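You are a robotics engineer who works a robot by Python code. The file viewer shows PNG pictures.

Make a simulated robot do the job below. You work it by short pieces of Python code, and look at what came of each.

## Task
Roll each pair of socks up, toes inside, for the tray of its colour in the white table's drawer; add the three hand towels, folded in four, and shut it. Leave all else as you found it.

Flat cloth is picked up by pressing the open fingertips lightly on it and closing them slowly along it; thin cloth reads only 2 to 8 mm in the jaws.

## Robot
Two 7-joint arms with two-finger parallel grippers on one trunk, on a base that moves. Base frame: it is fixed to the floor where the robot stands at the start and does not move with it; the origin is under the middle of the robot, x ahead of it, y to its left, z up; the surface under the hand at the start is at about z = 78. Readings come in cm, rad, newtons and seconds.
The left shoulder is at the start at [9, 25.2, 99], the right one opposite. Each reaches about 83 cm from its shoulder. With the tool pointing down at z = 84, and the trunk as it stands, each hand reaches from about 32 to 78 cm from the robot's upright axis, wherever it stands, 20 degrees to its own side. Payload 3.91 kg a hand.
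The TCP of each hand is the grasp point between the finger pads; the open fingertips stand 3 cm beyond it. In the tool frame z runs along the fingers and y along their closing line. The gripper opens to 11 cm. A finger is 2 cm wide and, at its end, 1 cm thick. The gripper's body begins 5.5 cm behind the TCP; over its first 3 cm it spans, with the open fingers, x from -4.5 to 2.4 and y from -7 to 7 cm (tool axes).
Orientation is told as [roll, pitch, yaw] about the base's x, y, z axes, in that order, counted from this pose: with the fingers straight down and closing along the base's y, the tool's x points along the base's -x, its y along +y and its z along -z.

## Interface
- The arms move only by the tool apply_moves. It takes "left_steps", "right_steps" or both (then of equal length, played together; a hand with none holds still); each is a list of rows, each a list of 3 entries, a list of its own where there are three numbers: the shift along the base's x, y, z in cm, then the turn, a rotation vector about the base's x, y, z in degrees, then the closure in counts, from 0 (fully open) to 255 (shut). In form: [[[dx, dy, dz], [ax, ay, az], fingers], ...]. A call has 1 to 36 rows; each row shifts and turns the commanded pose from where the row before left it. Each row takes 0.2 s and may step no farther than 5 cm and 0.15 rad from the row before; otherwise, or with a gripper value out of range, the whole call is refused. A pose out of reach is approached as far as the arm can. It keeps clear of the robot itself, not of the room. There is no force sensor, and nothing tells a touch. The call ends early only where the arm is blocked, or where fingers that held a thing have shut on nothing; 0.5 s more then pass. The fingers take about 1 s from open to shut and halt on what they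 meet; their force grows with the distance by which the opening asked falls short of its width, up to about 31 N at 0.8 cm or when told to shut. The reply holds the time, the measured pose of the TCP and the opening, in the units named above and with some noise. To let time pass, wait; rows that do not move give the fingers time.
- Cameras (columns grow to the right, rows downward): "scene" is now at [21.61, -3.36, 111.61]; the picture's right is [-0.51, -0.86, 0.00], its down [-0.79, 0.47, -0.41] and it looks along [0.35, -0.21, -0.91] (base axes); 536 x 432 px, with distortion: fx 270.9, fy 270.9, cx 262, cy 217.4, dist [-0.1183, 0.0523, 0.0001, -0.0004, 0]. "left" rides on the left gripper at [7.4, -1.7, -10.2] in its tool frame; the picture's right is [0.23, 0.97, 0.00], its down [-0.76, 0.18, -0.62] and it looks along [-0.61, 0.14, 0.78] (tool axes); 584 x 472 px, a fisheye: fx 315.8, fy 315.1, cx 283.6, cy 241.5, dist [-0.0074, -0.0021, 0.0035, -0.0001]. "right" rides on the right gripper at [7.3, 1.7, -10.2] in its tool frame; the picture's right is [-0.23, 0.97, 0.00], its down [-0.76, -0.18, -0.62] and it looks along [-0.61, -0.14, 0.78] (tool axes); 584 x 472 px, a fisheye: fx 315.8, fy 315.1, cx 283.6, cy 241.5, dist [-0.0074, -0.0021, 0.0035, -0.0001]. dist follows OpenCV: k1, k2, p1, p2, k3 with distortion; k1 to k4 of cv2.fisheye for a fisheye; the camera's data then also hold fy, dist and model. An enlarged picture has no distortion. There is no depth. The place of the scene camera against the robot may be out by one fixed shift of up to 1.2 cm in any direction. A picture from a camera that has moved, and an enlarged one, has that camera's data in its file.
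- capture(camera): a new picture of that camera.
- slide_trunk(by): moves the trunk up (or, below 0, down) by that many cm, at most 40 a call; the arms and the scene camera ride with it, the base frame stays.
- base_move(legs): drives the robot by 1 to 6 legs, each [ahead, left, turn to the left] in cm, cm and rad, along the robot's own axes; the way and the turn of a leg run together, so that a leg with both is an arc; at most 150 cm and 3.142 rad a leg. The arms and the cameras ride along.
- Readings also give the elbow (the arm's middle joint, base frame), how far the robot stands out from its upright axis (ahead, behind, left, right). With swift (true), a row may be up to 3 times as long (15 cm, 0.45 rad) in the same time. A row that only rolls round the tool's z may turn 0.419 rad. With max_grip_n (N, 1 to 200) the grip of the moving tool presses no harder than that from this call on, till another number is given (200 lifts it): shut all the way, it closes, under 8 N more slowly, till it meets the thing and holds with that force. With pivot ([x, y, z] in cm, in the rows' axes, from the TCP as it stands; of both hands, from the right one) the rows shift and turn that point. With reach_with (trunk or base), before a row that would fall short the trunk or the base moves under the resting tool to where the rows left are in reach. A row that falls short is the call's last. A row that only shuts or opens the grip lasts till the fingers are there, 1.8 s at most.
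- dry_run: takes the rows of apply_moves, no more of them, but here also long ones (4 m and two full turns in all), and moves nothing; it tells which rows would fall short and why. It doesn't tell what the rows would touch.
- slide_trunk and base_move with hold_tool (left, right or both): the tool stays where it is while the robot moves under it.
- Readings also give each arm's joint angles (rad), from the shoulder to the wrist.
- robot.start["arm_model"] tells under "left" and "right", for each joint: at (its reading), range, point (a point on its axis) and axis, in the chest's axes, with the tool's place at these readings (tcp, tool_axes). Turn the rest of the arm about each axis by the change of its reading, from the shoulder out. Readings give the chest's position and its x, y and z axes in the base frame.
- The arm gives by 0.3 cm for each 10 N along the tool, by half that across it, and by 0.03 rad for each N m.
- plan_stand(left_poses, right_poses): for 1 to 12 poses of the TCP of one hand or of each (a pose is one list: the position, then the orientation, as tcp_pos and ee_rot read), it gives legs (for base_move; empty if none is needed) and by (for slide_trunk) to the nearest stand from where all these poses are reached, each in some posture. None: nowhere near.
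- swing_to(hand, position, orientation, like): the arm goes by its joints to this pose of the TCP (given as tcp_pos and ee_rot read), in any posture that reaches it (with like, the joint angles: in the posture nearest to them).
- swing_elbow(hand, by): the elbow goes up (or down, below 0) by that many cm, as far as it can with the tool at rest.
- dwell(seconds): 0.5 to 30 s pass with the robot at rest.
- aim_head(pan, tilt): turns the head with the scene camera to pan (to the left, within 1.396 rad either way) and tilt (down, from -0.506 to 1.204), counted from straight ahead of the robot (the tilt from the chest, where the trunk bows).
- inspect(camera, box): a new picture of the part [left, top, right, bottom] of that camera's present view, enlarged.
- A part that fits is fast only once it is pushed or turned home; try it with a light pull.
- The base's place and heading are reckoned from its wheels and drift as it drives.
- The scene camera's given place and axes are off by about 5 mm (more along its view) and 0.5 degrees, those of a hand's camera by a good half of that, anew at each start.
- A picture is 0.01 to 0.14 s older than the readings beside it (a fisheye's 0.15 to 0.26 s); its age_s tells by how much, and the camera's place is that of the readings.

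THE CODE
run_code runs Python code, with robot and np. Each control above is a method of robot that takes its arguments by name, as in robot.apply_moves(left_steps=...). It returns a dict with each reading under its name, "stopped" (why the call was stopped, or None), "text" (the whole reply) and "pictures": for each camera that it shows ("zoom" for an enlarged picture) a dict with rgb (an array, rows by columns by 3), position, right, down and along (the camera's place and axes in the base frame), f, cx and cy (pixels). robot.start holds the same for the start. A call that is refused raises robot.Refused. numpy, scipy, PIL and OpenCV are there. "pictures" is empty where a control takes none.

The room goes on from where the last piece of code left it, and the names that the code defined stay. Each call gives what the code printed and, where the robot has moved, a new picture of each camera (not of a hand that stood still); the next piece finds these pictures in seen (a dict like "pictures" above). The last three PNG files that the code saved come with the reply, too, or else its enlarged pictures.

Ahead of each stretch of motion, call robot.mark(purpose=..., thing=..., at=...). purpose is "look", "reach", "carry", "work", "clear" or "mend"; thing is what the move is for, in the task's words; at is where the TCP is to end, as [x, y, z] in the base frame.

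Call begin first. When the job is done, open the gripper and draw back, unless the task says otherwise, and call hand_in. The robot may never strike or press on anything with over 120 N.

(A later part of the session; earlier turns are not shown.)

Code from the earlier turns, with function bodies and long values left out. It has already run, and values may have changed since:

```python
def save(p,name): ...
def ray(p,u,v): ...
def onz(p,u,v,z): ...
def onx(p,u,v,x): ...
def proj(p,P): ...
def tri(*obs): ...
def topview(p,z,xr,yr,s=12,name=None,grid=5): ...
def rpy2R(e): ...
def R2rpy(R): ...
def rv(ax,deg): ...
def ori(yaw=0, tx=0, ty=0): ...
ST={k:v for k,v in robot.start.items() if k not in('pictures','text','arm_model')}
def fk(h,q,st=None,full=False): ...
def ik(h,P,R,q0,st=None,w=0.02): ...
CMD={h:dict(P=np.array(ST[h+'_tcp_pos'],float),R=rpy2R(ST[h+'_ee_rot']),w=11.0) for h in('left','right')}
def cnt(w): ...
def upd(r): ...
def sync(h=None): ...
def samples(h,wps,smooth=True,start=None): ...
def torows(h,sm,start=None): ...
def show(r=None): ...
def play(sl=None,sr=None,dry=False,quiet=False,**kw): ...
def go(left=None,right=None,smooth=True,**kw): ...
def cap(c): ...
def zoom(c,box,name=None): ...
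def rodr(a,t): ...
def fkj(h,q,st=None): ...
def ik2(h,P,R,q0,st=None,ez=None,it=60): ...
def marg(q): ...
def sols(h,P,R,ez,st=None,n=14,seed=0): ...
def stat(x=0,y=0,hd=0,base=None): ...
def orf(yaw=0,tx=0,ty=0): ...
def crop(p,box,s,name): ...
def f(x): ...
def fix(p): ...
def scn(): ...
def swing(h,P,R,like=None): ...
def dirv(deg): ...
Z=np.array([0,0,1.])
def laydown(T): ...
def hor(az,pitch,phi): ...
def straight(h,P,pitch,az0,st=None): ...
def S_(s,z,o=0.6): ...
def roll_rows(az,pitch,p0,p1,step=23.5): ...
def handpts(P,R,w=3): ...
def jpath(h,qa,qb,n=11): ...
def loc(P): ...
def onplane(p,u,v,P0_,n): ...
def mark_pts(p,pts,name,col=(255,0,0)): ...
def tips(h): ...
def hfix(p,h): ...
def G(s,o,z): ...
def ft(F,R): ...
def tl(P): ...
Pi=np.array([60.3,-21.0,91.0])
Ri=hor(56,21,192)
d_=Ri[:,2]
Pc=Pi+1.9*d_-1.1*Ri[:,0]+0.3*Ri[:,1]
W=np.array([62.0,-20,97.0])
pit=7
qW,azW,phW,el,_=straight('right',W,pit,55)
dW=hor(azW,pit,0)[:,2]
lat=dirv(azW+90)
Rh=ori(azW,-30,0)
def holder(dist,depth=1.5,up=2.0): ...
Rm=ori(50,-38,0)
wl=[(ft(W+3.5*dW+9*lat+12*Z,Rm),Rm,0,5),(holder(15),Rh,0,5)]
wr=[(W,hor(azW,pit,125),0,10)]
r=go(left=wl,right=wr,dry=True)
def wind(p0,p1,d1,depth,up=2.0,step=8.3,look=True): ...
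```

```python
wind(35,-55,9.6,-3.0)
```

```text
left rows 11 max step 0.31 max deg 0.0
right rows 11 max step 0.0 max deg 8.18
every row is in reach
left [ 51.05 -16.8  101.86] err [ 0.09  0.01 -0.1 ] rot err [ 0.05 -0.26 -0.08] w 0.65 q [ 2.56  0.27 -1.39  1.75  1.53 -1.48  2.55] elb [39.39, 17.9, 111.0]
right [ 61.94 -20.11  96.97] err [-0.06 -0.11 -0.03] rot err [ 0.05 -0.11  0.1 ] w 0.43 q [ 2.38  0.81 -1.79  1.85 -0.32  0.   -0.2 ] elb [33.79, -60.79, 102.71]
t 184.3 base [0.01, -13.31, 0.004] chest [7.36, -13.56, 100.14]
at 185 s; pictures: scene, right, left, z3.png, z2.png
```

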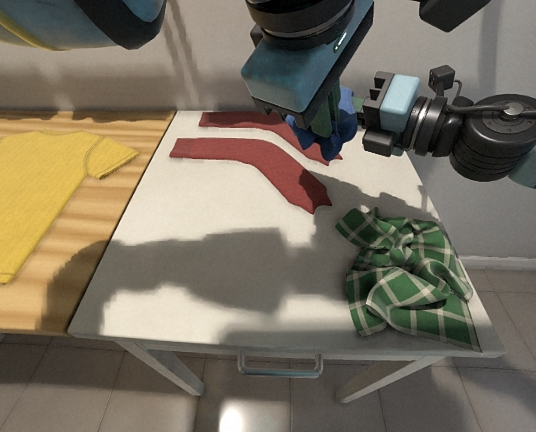

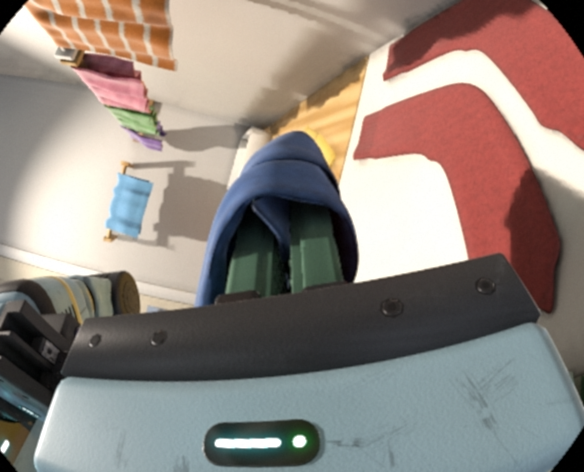

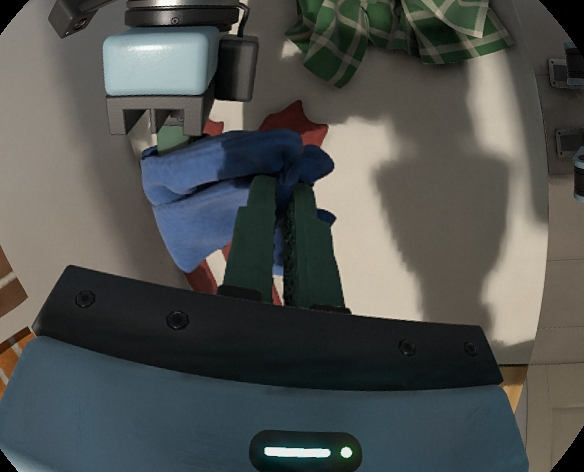

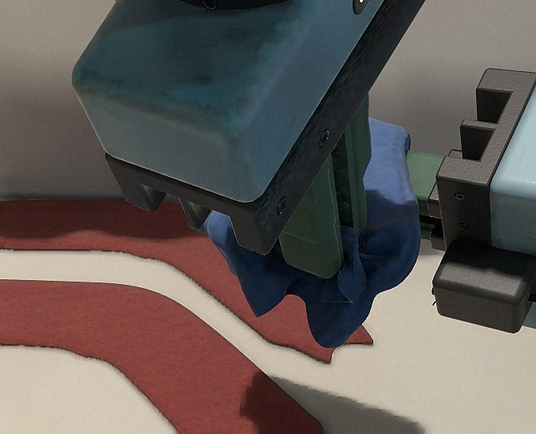

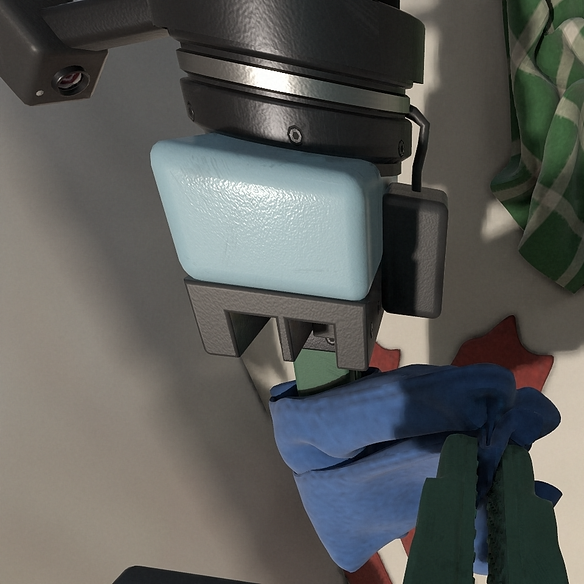

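```python
wind(-55,-145,6.6,-2.5)
```

```text
left rows 11 max step 0.28 max deg 0.0
right rows 11 max step 0.0 max deg 8.18
every row is in reach
left [ 53.81 -17.92 101.73] err [ 0.03  0.02 -0.17] rot err [ 0.05 -0.26 -0.08] w 0.65 q [ 2.54  0.23 -1.4   1.63  1.51 -1.47  2.47] elb [39.9, 16.3, 110.49]
right [ 61.92 -20.05  97.  ] err [-0.08 -0.05  0.  ] rot err [-0.25 -0.04  0.12] w 0.43 q [ 2.4   0.81 -1.81  1.85  0.47  0.01  0.58] elb [33.8, -60.69, 103.01]
t 188.5 base [0.01, -13.31, 0.004] chest [7.34, -13.55, 100.14]
at 189 s; pictures: scene, right, left, z3.png, z2.png
```

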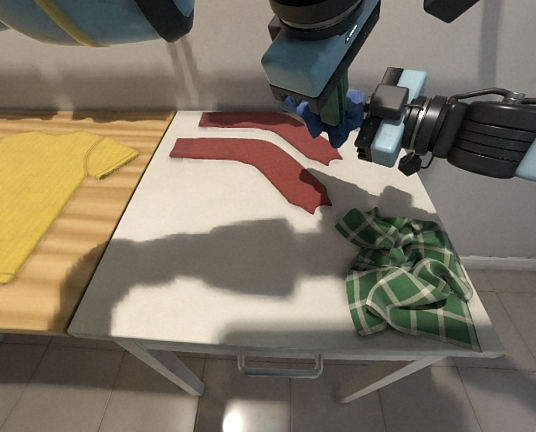

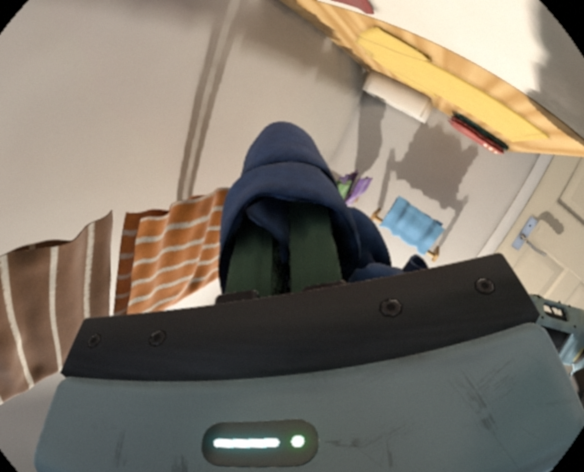

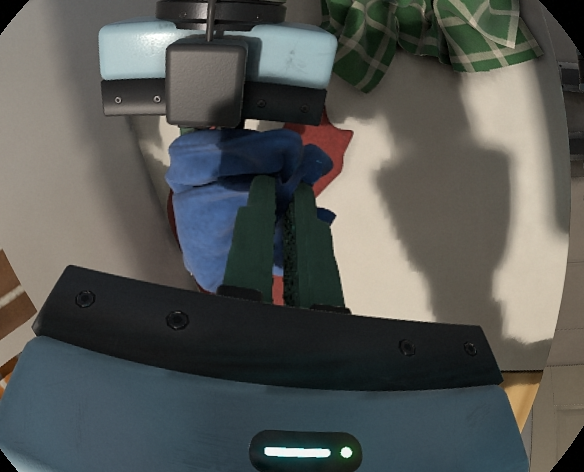

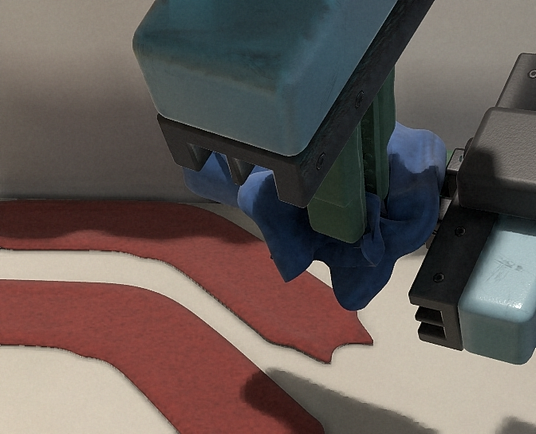

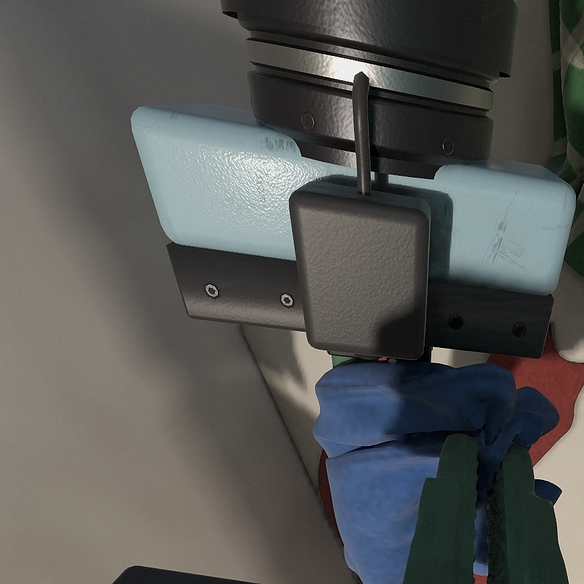

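```python
wind(-145,-205,4.6,-1.5,2.6,look=False)
pl=CMD['left']['P'].copy();ax=Rh[:,2]
go(left=[(pl+0.8*lat,Rh,2.6,2),(pl+1.5*lat-5*ax,Rh,3.0,4),(pl+5*lat-6*ax+6*dW,Rh,4.0,4)])
zoom('scene',[250,60,390,190],'z3.png');zoom('left',[80,20,380,270],'z2.png');
```

```text
left rows 8 max step 0.29 max deg 0.0
right rows 8 max step 0.0 max deg 7.5
every row is in reach
left [ 56.1  -18.12 102.26] err [ 0.09  0.   -0.12] rot err [-0.   -0.23 -0.14] w 0.65 q [ 2.55  0.2  -1.41  1.53  1.51 -1.45  2.4 ] elb [40.0, 15.5, 110.59]
right [ 61.93 -20.02  96.93] err [-0.07 -0.02 -0.07] rot err [-0.14 -0.03 -0.1 ] w 0.43 q [ 2.38  0.81 -1.79  1.85  0.99 -0.01  1.1 ] elb [33.91, -60.81, 102.71]
t 190.7 base [0.01, -13.31, 0.004] chest [7.33, -13.56, 100.21]
left [ 52.35  -8.8  106.69] err [ 0.11  0.09 -0.16] rot err [-0.2  -0.11 -0.2 ] w 4.03 q [ 2.6   0.46 -1.31  1.76  1.63 -1.55  2.38] elb [37.3, 23.99, 111.61]
right [ 61.96 -20.03  97.  ] err [-0.04 -0.03  0.  ] rot err [-0.17 -0.14  0.01] w 0.43 q [ 2.39  0.81 -1.8   1.85  0.99 -0.    1.1 ] elb [33.9, -60.8, 102.8]
t 193.2 base [0.01, -13.3, 0.004] chest [7.36, -13.53, 100.09]
at 193 s; pictures: scene, right, left, z3.png, z2.png
```

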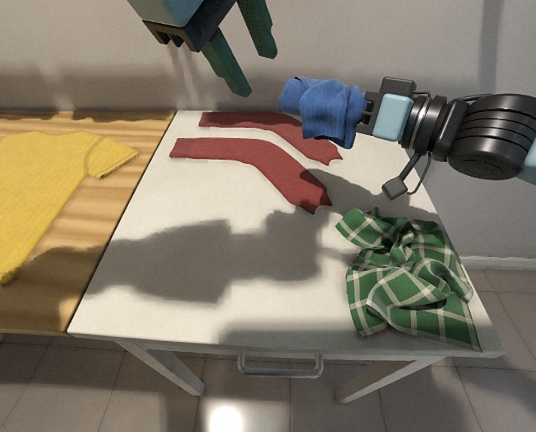

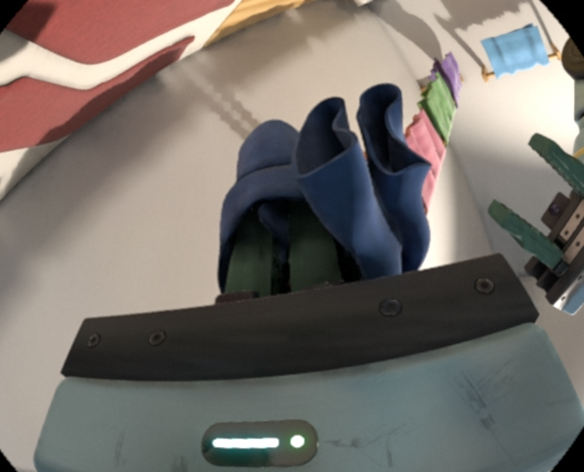

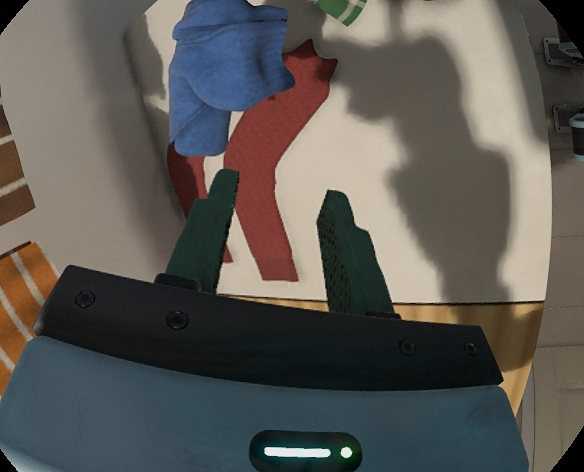

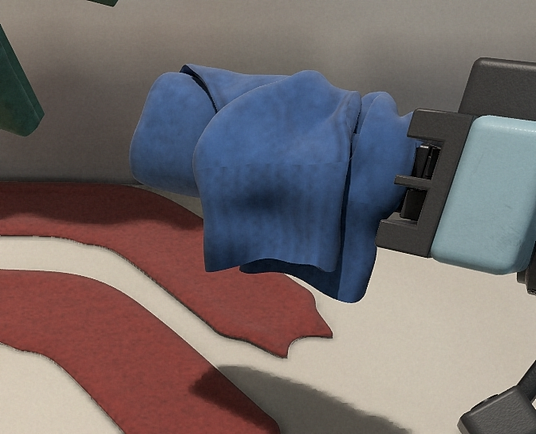

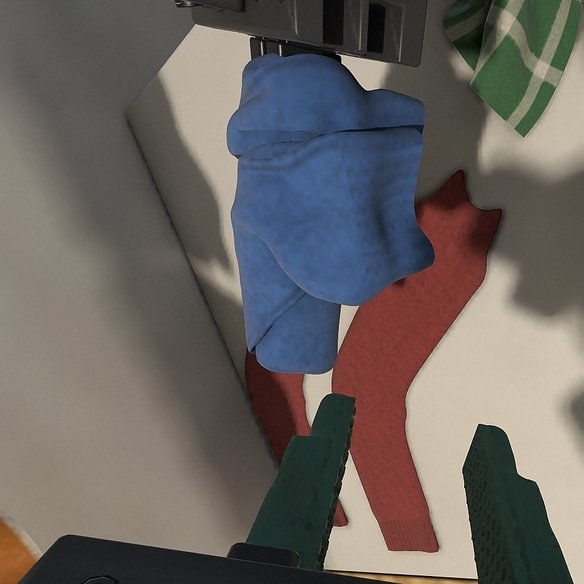

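```python
ZB=hfix(zoom('left',[80,20,380,270]),'left');ZC=fix(zoom('scene',[250,60,390,190]))
def axl(P): return np.array([(P-W)@dW,(P-W)@lat,(P-W)[2]])
for k,uv,dz in [('body',(290,45),0.5),('wrist end',(295,56),1.5),('band edge',(270,148),2),('outer cuff edge',(345,303),1.5),('tube end',(295,372),0.5),('cuff corner',(433,258),-2),('cuff2 corner',(422,105),-3)]:
    print(k,axl(onz(ZB,*uv,97+dz)))
for k,uv,l in [('tube end',(132,160),1),('outer cuff L',(206,270),3.5),('outer cuff R',(335,272),3.5),('inner cuff L',(240,268),2.5),('inner cuff R',(360,300),2.5),('wrist end',(412,130),1)]:
    print(k,axl(onplane(ZC,*uv,W+l*lat,lat)))
zoom('right',[200,60,450,300],'z1.png');
```

```text
body [-5.2   0.44  0.5 ]
wrist end [-4.94  1.64  1.5 ]
band edge [-2.03  0.94  2.  ]
outer cuff edge [2.9  5.25 1.5 ]
tube end [8.17 1.65 0.5 ]
cuff corner [ 0.9  7.5 -2. ]
cuff2 corner [-4.28  4.84 -3.  ]
tube end [ 8.59  1.   -2.02]
outer cuff L [ 2.9   3.5  -4.53]
outer cuff R [-3.3   3.5  -2.35]
inner cuff L [ 1.67  2.5  -4.46]
inner cuff R [-4.18  2.5  -3.82]
wrist end [-4.64  1.    2.85]
at 193 s; pictures: z1.png
```

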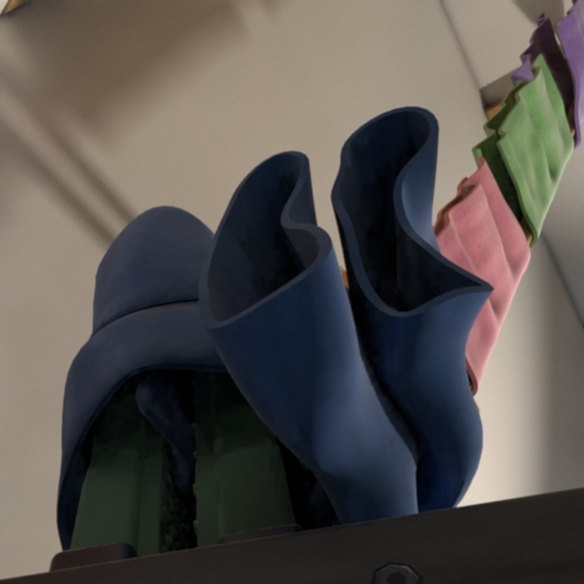

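```python
robot.mark(purpose="carry", thing="blue roll", at=[52,-16,88.5])
W2=np.array([52.0,-16,88.5]);q,az2,ph,el,_=straight('right',W2,22,60);print(q,az2)
az2=min(az2,70.0);R2w=hor(az2,22,-205);d2_=R2w[:,2];lat2=dirv(az2+90)
Rg=ori(az2,0,-22)
Gp=W2+4.5*d2_
wr=[(W2,R2w,0,10)]
wl=[(Gp-11*Rg[:,2]+3*lat2,Rg,6.5,7),(Gp-8*Rg[:,2],Rg,6.5,3),(Gp-6*Rg[:,2],Rg,6.5,2)]
r=go(left=wl+[(Gp-1*Rg[:,2],Rg,6.5,3)],right=wr,dry=True)
if 'every row' in r['text']:
    go(left=wl,right=wr)
    ZC=fix(zoom('scene',[200,110,360,260],'z3.png'));ZB=hfix(zoom('left',[150,0,430,270],'z2.png'),'left')
```

```text
[ 2.57  0.73 -2.11  2.07 -1.5   0.    0.  ] 71.4777232805487
left rows 15 max step 1.94 max deg 5.28
right rows 15 max step 1.37 max deg 1.87
every row is in reach
left [54.32 -9.97 92.17] err [ 0.12 -0.   -0.21] rot err [ 0.14 -0.11  0.04] w 6.53 q [ 2.29  0.39 -1.36  1.48  1.9  -1.55  2.36] elb [40.59, 21.8, 102.09]
right [ 52.02 -16.04  88.46] err [ 0.02 -0.04 -0.04] rot err [0.16 0.23 0.13] w 0.43 q [ 2.51  0.75 -2.04  2.08  1.01 -0.06  1.09] elb [34.41, -59.51, 105.4]
t 195.9 base [0.01, -13.3, 0.004] chest [7.35, -13.53, 100.12]
at 196 s; pictures: scene, right, left, z3.png, z2.png
```

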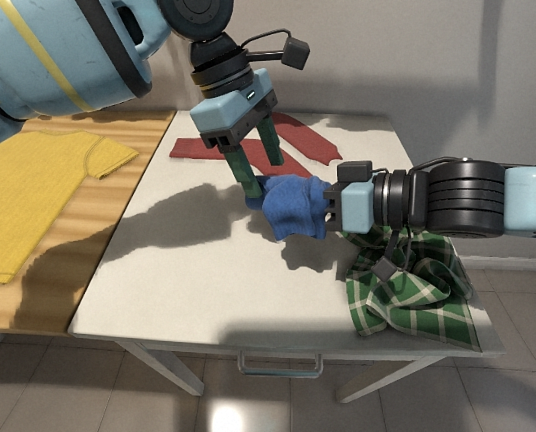

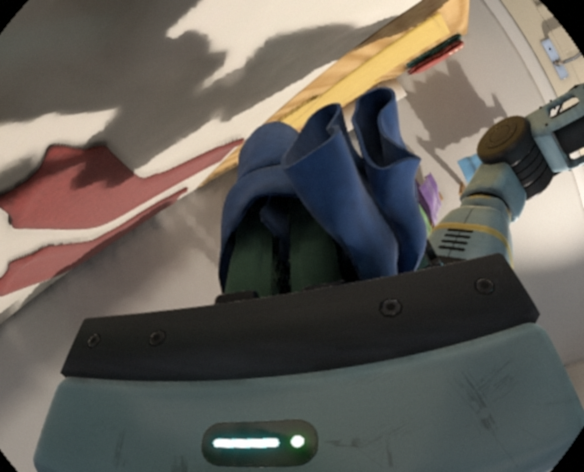

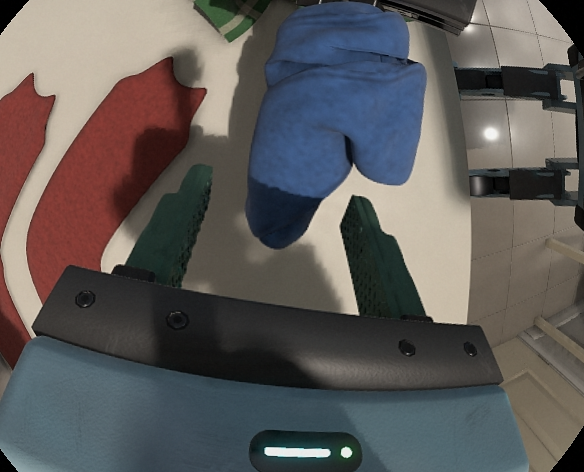

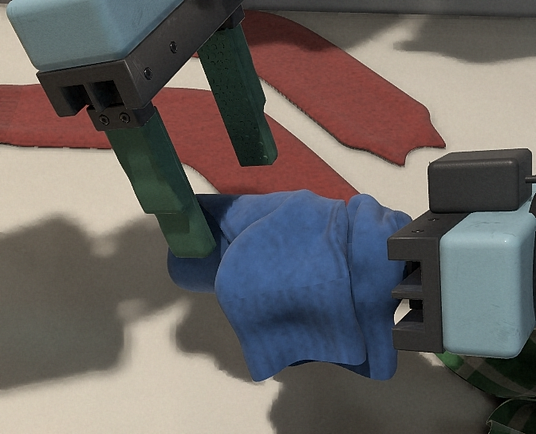

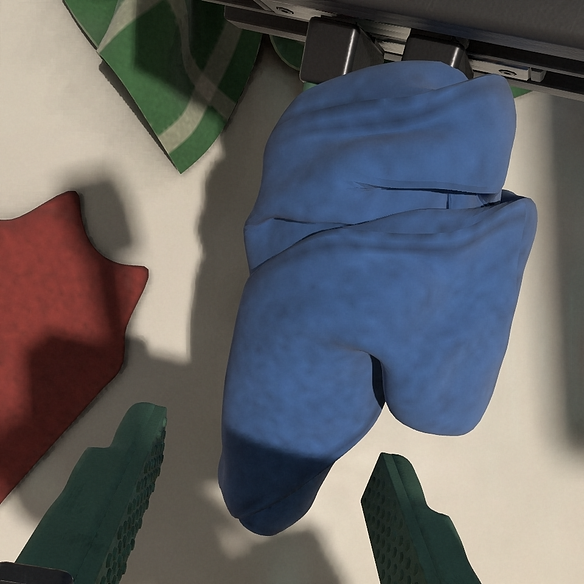

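```python
robot.mark(purpose="reach", thing="blue roll", at=[float(x) for x in Gp])
for k,a_,b_ in [('tube end',(270,533),(168,262))]:
    X,e=tri((ZB,*a_),(ZC,*b_));print(k,X,(X-W2)@d2_,(X-W2)@lat2,e)
go(left=[(Gp-0.6*Rg[:,2],Rg,6.5,4),(Gp-0.8*Rg[:,2],Rg,0,6),(None,None,0,1)],smooth=False)
ZC=fix(zoom('scene',[200,110,360,260],'z3.png'));ZB=hfix(zoom('left',[150,0,430,270],'z2.png'),'left')
```

```text
tube end [54.04 -7.7  85.32] 9.075943916544466 0.9207217649272187 [0.52, 0.52]
left [ 53.49 -11.67  87.27] err [-0.04  0.13 -0.29] rot err [ 0.29  0.29 -0.36] w 0.86 q [ 2.22  0.38 -1.41  1.53  1.85 -1.46  2.37] elb [40.91, 21.27, 99.91]
right [ 52.19 -16.36  88.52] err [ 0.19 -0.36  0.02] rot err [-0.22 -0.39 -0.28] w 0.41 q [ 2.5   0.76 -2.03  2.08  1.   -0.07  1.08] elb [34.29, -59.69, 105.21]
t 200.3 base [0.01, -13.31, 0.004] chest [7.35, -13.54, 100.1]
at 201 s; pictures: scene, right, left, z3.png, z2.png
```

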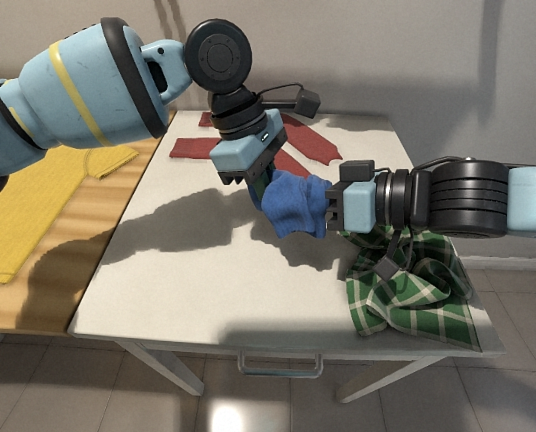

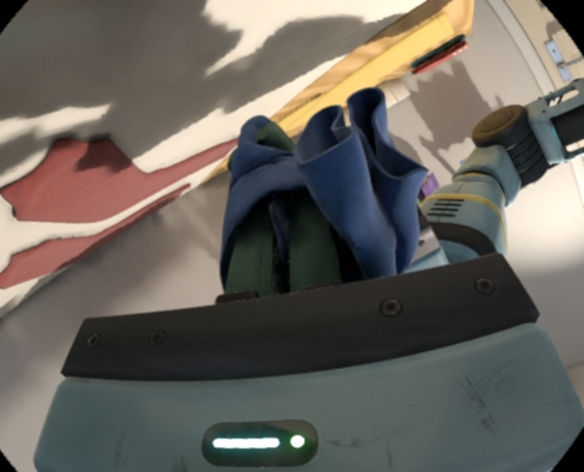

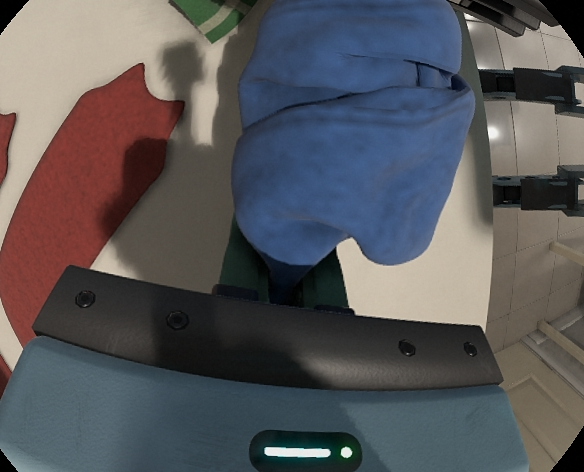

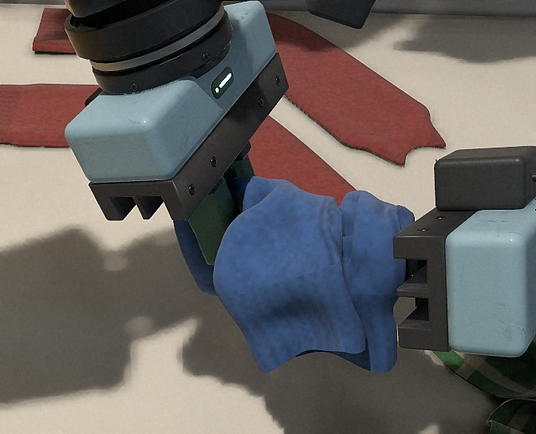

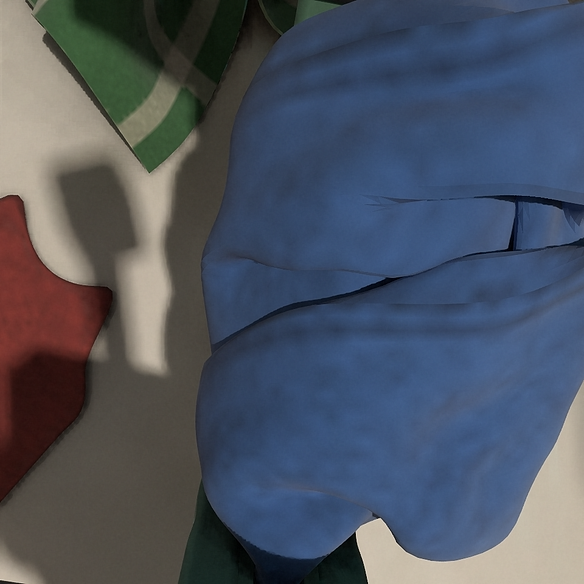

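```python
robot.mark(purpose="clear", thing="blue roll", at=[float(x) for x in W2-11*d2_])
go(right=[(W2-0.4*d2_,None,0,1),(W2-0.5*d2_,None,1.25,3),(W2-0.8*d2_,None,1.25,2),(W2-3.2*d2_,None,1.25,6)],smooth=False)
ZC=fix(zoom('scene',[220,130,380,270],'z3.png'));ZB=hfix(zoom('left',[130,0,500,300],'z2.png'),'left')
```

```text
left [ 53.62 -11.79  87.39] err [ 0.09  0.01 -0.17] rot err [ 0.03  0.1  -0.03] w 0.81 q [ 2.22  0.38 -1.41  1.52  1.85 -1.46  2.38] elb [40.9, 21.2, 99.89]
right [ 50.86 -18.91  89.71] err [-0.13 -0.12  0.01] rot err [ 0.01 -0.01  0.02] w 1.28 q [ 2.66  0.81 -2.19  2.14  1.04  0.01  1.09] elb [32.11, -61.09, 108.2]
t 203.5 base [0.01, -13.31, 0.004] chest [7.34, -13.54, 100.11]
at 204 s; pictures: scene, right, z3.png, z2.png
```

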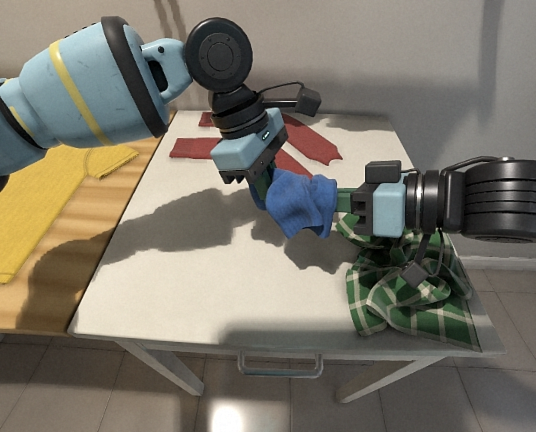

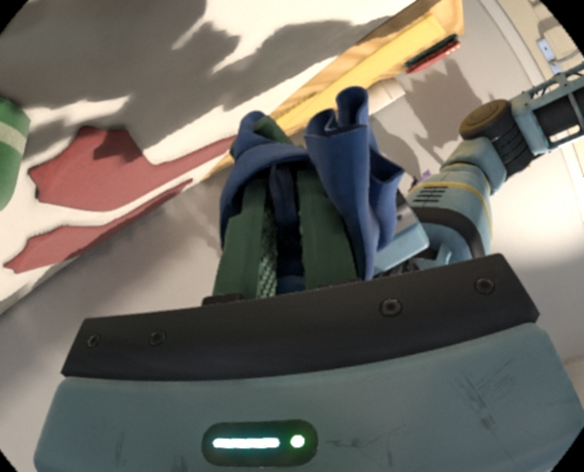

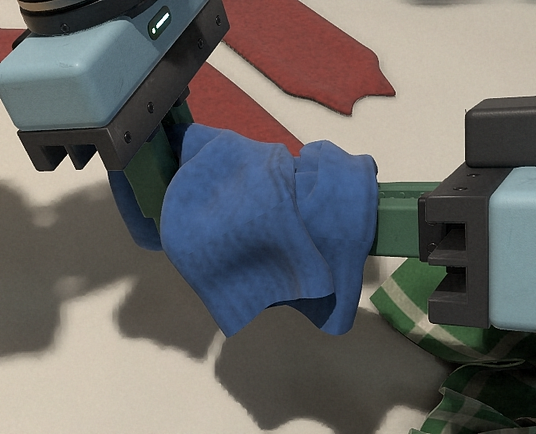

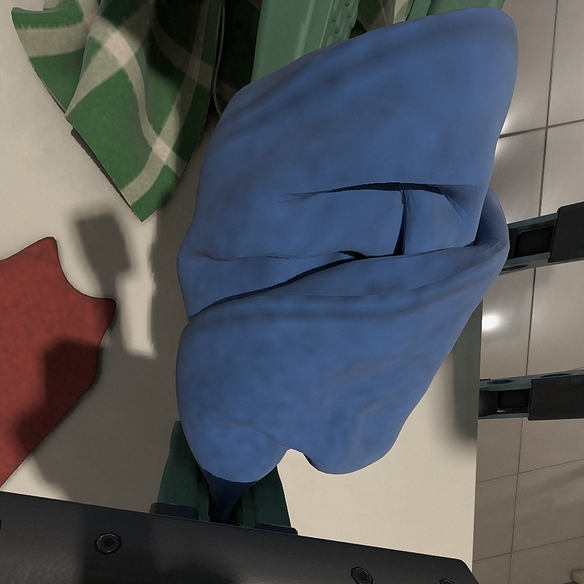

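```python
go(right=[(W2-11.0*d2_,None,1.25,10)],smooth=False)
ZC=fix(zoom('scene',[220,130,380,270],'z3.png'));ZB=hfix(zoom('left',[130,0,500,300],'z2.png'),'left');ZR=zoom('right',[180,50,420,270],'z1.png')
```

```text
left [ 53.62 -11.77  87.34] err [ 0.09  0.03 -0.22] rot err [ 0.14  0.06 -0.03] w 0.81 q [ 2.22  0.38 -1.41  1.52  1.84 -1.46  2.38] elb [40.9, 21.2, 99.89]
right [ 48.43 -25.66  92.59] err [-0.08 -0.08 -0.03] rot err [ 0.1  -0.1  -0.05] w 1.28 q [ 2.96  0.98 -2.45  2.23  0.26  0.17  1.88] elb [25.3, -65.29, 111.01]
t 206.3 base [0.01, -13.31, 0.004] chest [7.35, -13.53, 100.07]
at 207 s; pictures: scene, right, z3.png, z2.png, z1.png
```

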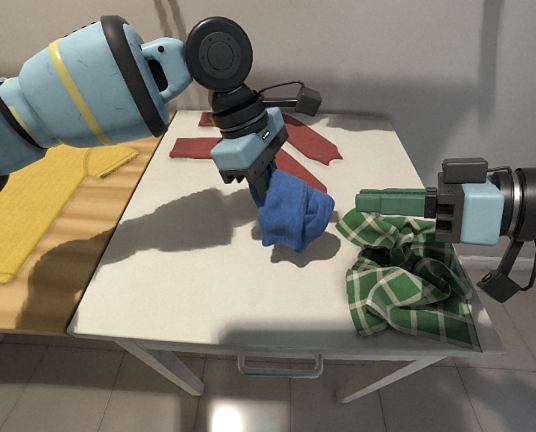

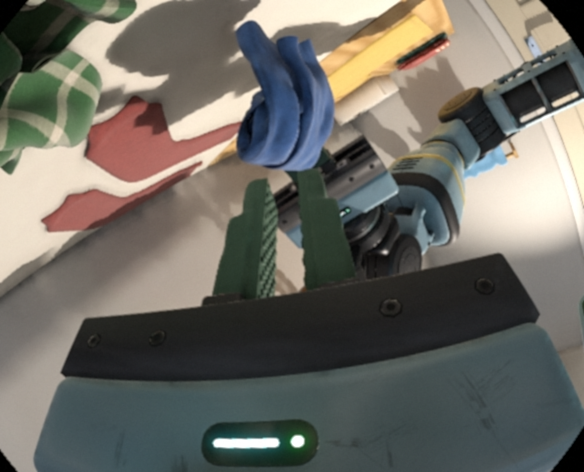

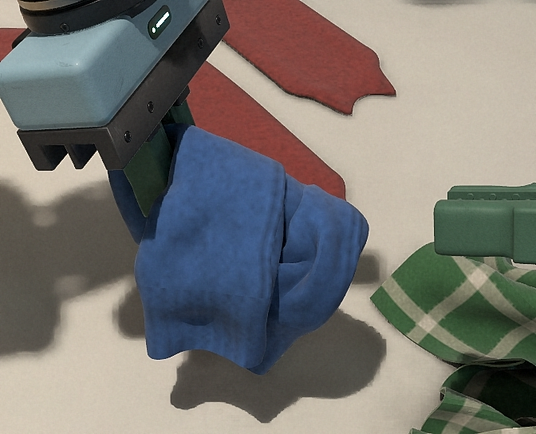

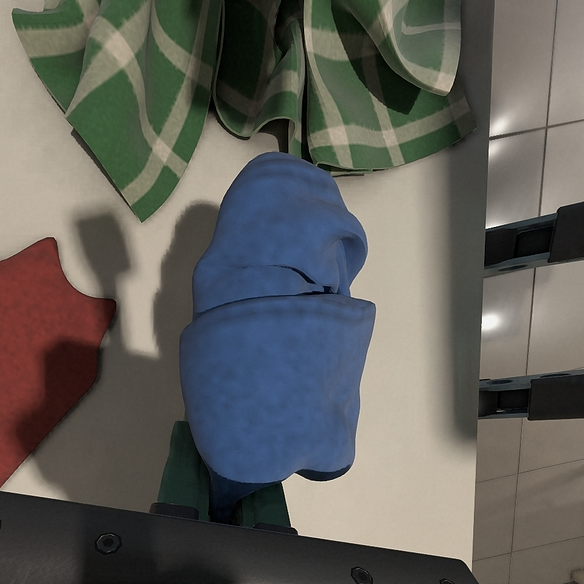

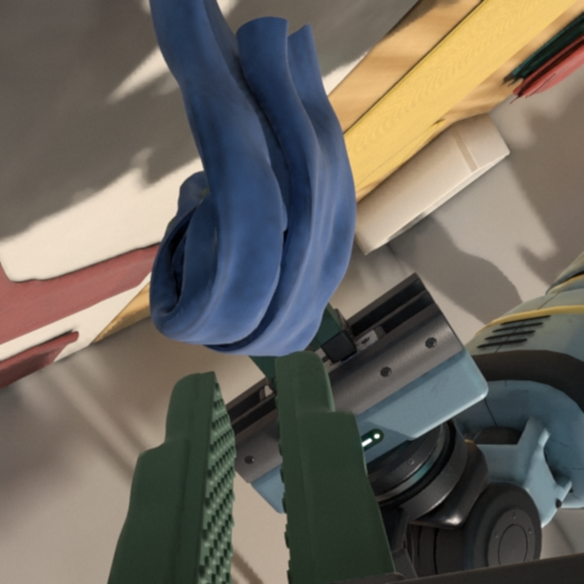

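```python
robot.mark(purpose="carry", thing="blue roll", at=[49,-10,82])
pl=CMD['left']['P'].copy()
Ra=ori(az2,0,-14);Rb=ori(az2,0,-8);Rc=ori(az2,22,-5)
wl=[(pl+1.0*lat2-1.8*Z,Ra,0,3),(pl+4.0*lat2-4.0*Z,Rb,0,4),(pl+6.0*lat2-5.0*Z,Rb,0,3)]
go(left=wl)
ZC=fix(zoom('scene',[190,150,350,290],'z3.png'));ZB=hfix(zoom('left',[130,0,500,300],'z2.png'),'left');ZR=zoom('right',[200,0,440,220],'z1.png')
```

```text
left [47.91 -9.74 82.39] err [ 0.02  0.01 -0.17] rot err [-0.01 -0.12  0.03] w 0.81 q [ 2.24  0.42 -1.55  1.81  1.68 -1.48  2.62] elb [40.49, 22.49, 100.3]
right [ 48.44 -25.64  92.61] err [-0.07 -0.06 -0.01] rot err [ 0.1  -0.09  0.  ] w 1.28 q [ 2.96  0.98 -2.44  2.23  0.26  0.17  1.87] elb [25.4, -65.29, 111.1]
t 209.7 base [0.01, -13.3, 0.004] chest [7.33, -13.53, 100.2]
at 210 s; pictures: scene, left, z3.png, z2.png, z1.png
```

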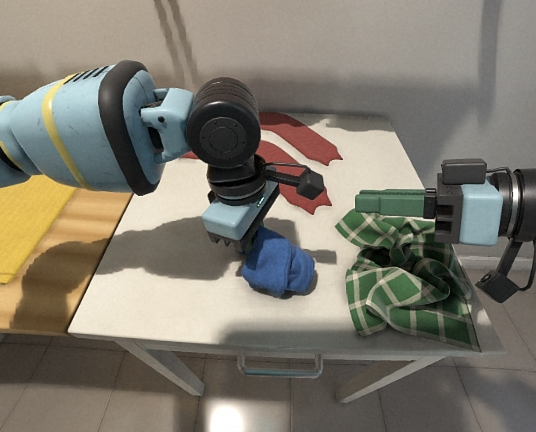

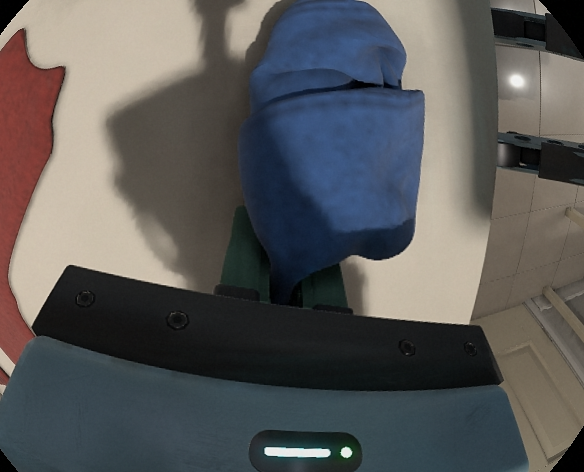

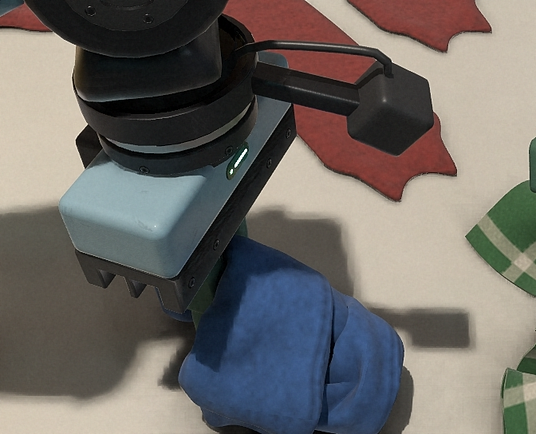

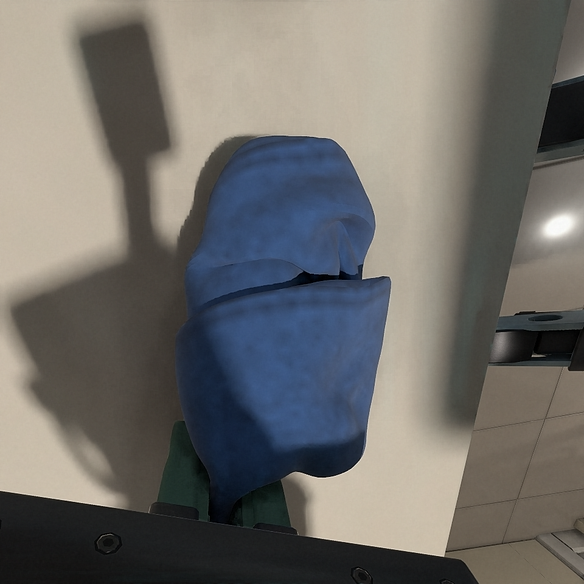

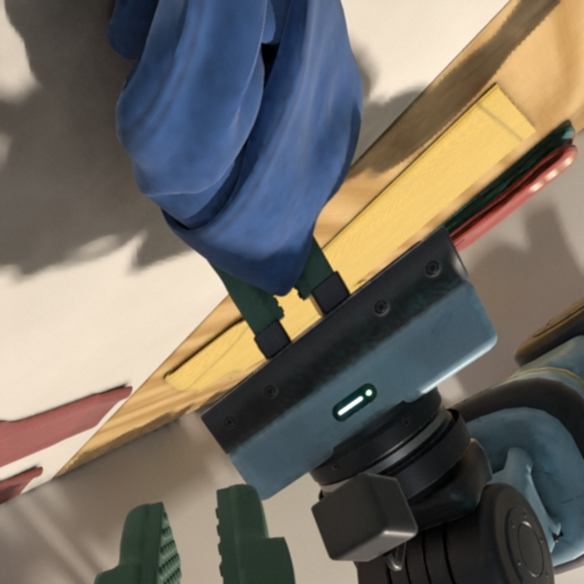

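```python
pl=CMD['left']['P'].copy();F=pl+3*Rb[:,2]
Rc=ori(az2-3,24,-6)
p1=ft(F-0.8*lat2+0.1*Z,Rc)
wl=[(p1,Rc,0,4),(p1+0.3*Z,Rc,3.2,3),(p1-7*Rc[:,2]+2*dirv(az2),Rc,4.0,5),([52,2,95],ori(55),4.0,5)]
r=go(left=wl,dry=True)
if 'every row' in r['text']:
    robot.mark(purpose="clear", thing="blue roll", at=[52,2,95])
    go(left=wl)
    ZC=fix(zoom('scene',[220,205,340,310],'z3.png'));ZB=hfix(cap('left'),'left');ZR=zoom('right',[200,0,400,160],'z1.png')
    topview(ZC,80.5,(38,58),(-24,-2),36,'t1.png',grid=2);
```

```text
left rows 17 max step 3.43 max deg 6.08
every row is in reach
left [52.07  2.05 94.87] err [ 0.07  0.05 -0.13] rot err [ 0.02 -0.37 -0.11] w 4.0 q [ 2.56  0.6  -1.61  1.71  1.88 -1.69  2.08] elb [36.1, 28.1, 109.18]
right [ 48.44 -25.66  92.6 ] err [-0.07 -0.08 -0.02] rot err [ 0.1  -0.1  -0.05] w 1.28 q [ 2.96  0.98 -2.44  2.23  0.26  0.17  1.87] elb [25.29, -65.29, 111.12]
t 213.7 base [-0.0, -13.3, 0.004] chest [7.34, -13.54, 100.18]
at 214 s; pictures: scene, left, z3.png, z1.png, t1.png
```

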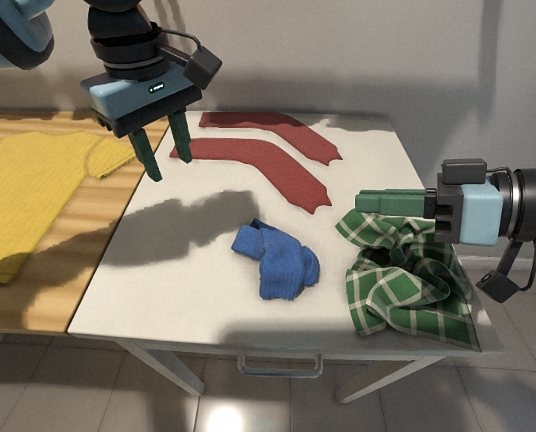

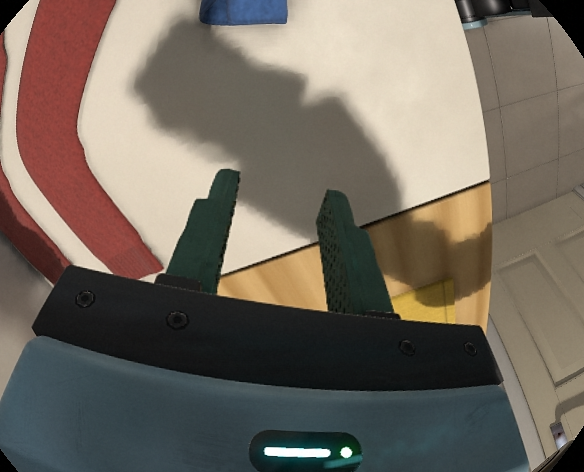

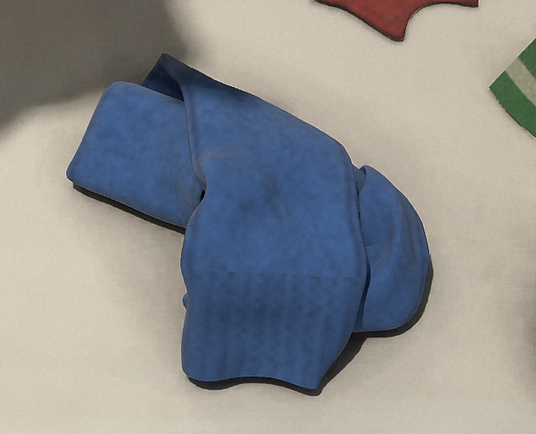

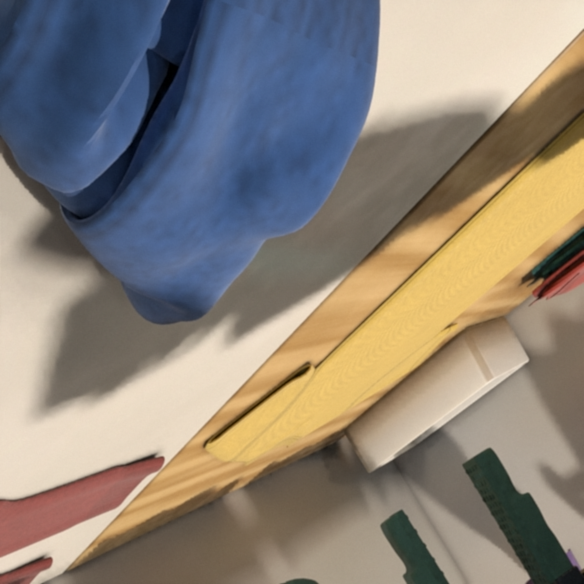

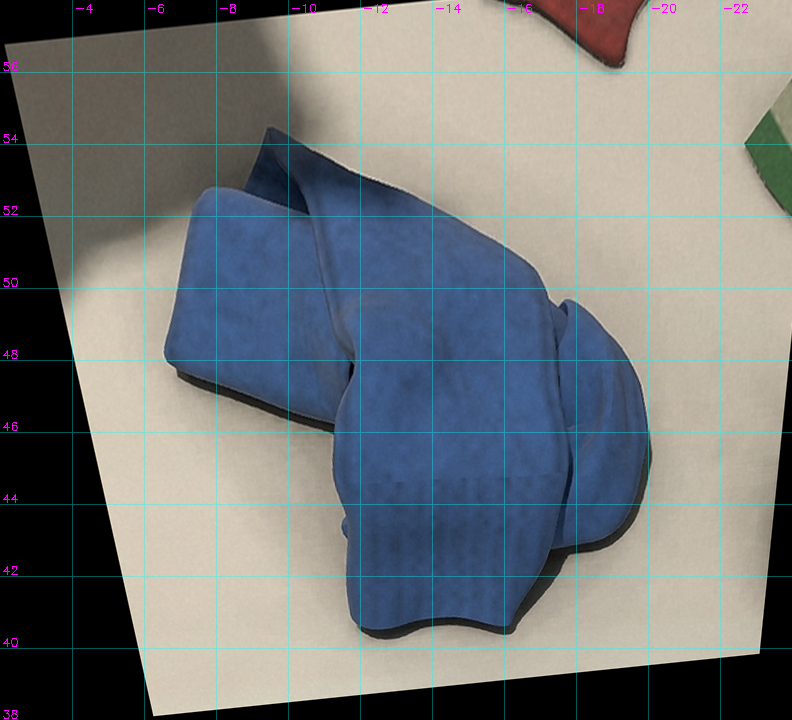

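```python
Pt=np.array([59.0,-21,91.0]);Rt=ori(-50)@np.eye(3);Rt=rv([0,1,0],-12)@Rt
c=[x for x in sols('right',Pt,Rt,104,n=24) if x[1]<1.57 and x[2]<0];print(c)
qb=[x for x in c if x[5]<0][0]
jpath('right',np.array(ST['right_joint angles']),qb,6)
S5=scn();topview(S5,78.6,(52,100),(-32,18),17,'t1.png');
```

```text
[array([ 2.35,  0.37, -1.46,  1.52, -1.63,  1.66, -1.11]), array([ 2.35,  0.37, -1.46,  1.52,  1.51, -1.66,  2.03])]
  0.0 [ 48.47 -25.66  92.63] axis [ 0.32  0.87 -0.37] cam [-0.51 -0.17 -0.84] low 85.5 wrist [ 42.4  -42.22  99.69] elb [ 25.33 -65.28 111.06]
  0.2 [ 57.97 -25.12  95.12] axis [ 0.62  0.7  -0.36] cam [-0.57  0.08 -0.82] low 88.0 wrist [ 46.25 -38.37 102.05] elb [ 29.18 -62.34 111.37]
  0.4 [ 64.14 -25.03  96.18] axis [ 0.78  0.46 -0.43] cam [-0.59  0.33 -0.73] low 90.3 wrist [ 49.32 -33.72 104.29] elb [ 32.84 -59.02 110.71]
  0.6 [ 66.33 -24.57  95.14] axis [ 0.77  0.23 -0.59] cam [-0.6   0.55 -0.58] low 91.4 wrist [ 51.63 -28.9  106.36] elb [ 36.11 -55.43 109.17]
  0.8 [ 64.37 -23.13  92.74] axis [ 0.58  0.07 -0.81] cam [-0.61  0.7  -0.37] low 88.8 wrist [ 53.41 -24.5  108.19] elb [ 38.8  -51.66 106.88]
  1.0 [ 58.99 -21.    91.  ] axis [ 0.21  0.   -0.98] cam [-0.63  0.77 -0.13] low 87.5 wrist [ 55.05 -20.99 109.58] elb [ 40.79 -47.79 104.  ]
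at 214 s; pictures: t1.png
```

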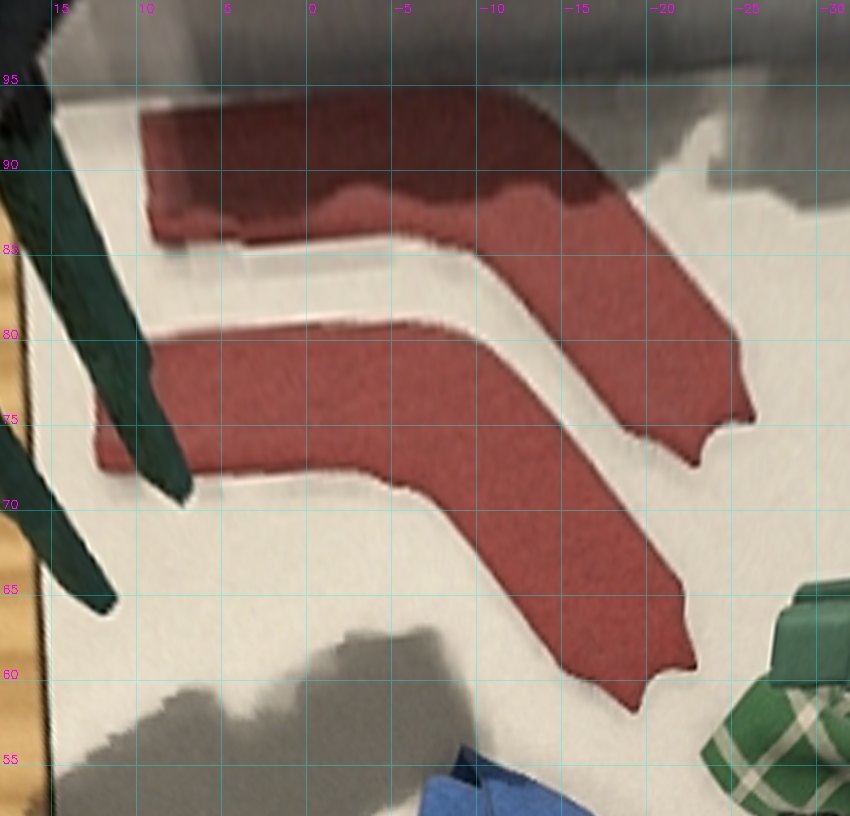

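```python
robot.mark(purpose="reach", thing="red sock", at=[77.5,-21.7,82])
swing('right',Pt,Rt,qb)
go(left=[([60,4,93],ori(25,0,12),4.2,5),([68.5,5.5,90],ori(2,0,27),4.2,5)],right=[([60.5,-21.5,90],Rt,4.2,10)],quiet=True)
def base(legs,**kw):
    r=robot.base_move(legs=legs,**kw);upd(r);sync();print('base',r['stopped'],ST['robot x, y, heading'],ST['stands out']);
    if r['stopped']:print(r['text'])
    return r
base([[14,0,0]]);show()
L6,R6,S6=hfix(cap('left'),'left'),cap('right'),scn()
topview(L6,78.6,(66,98),(-14,18),24,'t1.png',grid=2);topview(R6,78.6,(56,96),(-34,-2),22,'t2.png',grid=2);
```

```text
left [52.09  2.02 94.87] err [ 0.09  0.02 -0.13] rot err [ 0.14 -0.1   0.  ] w 4.0 q [ 2.57  0.6  -1.61  1.71  1.89 -1.7   2.08] elb [36.21, 28.0, 109.1]
right [ 59.02 -20.99  91.01] err [0.02 0.01 0.01] rot err [0.07 0.01 0.15] w 1.28 q [ 2.32  0.36 -1.41  1.52  1.47 -1.7   2.02] elb [40.98, -47.71, 102.89]
t 217.1 base [0.01, -13.31, 0.004] chest [7.36, -13.53, 100.09]
base None [14.24, -13.56, 0.0] [71.0, 32.0, 48.0, 41.0]
left [82.65  5.5  89.81] err [0. 0. 0.] rot err [0. 0. 0.] w 4.28 q [ 2.44  0.56 -1.69  1.44  1.38 -1.31  0.95] elb [52.01, 26.81, 105.4]
right [ 74.55 -21.53  89.97] err [0. 0. 0.] rot err [0. 0. 0.] w 4.27 q [ 2.3   0.36 -1.41  1.47  1.45 -1.67  1.98] elb [55.11, -47.49, 102.39]
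t 225.5 base [14.24, -13.56, 0.0] chest [21.43, -13.52, 100.1]
at 226 s; pictures: scene, right, left, t1.png, t2.png
```

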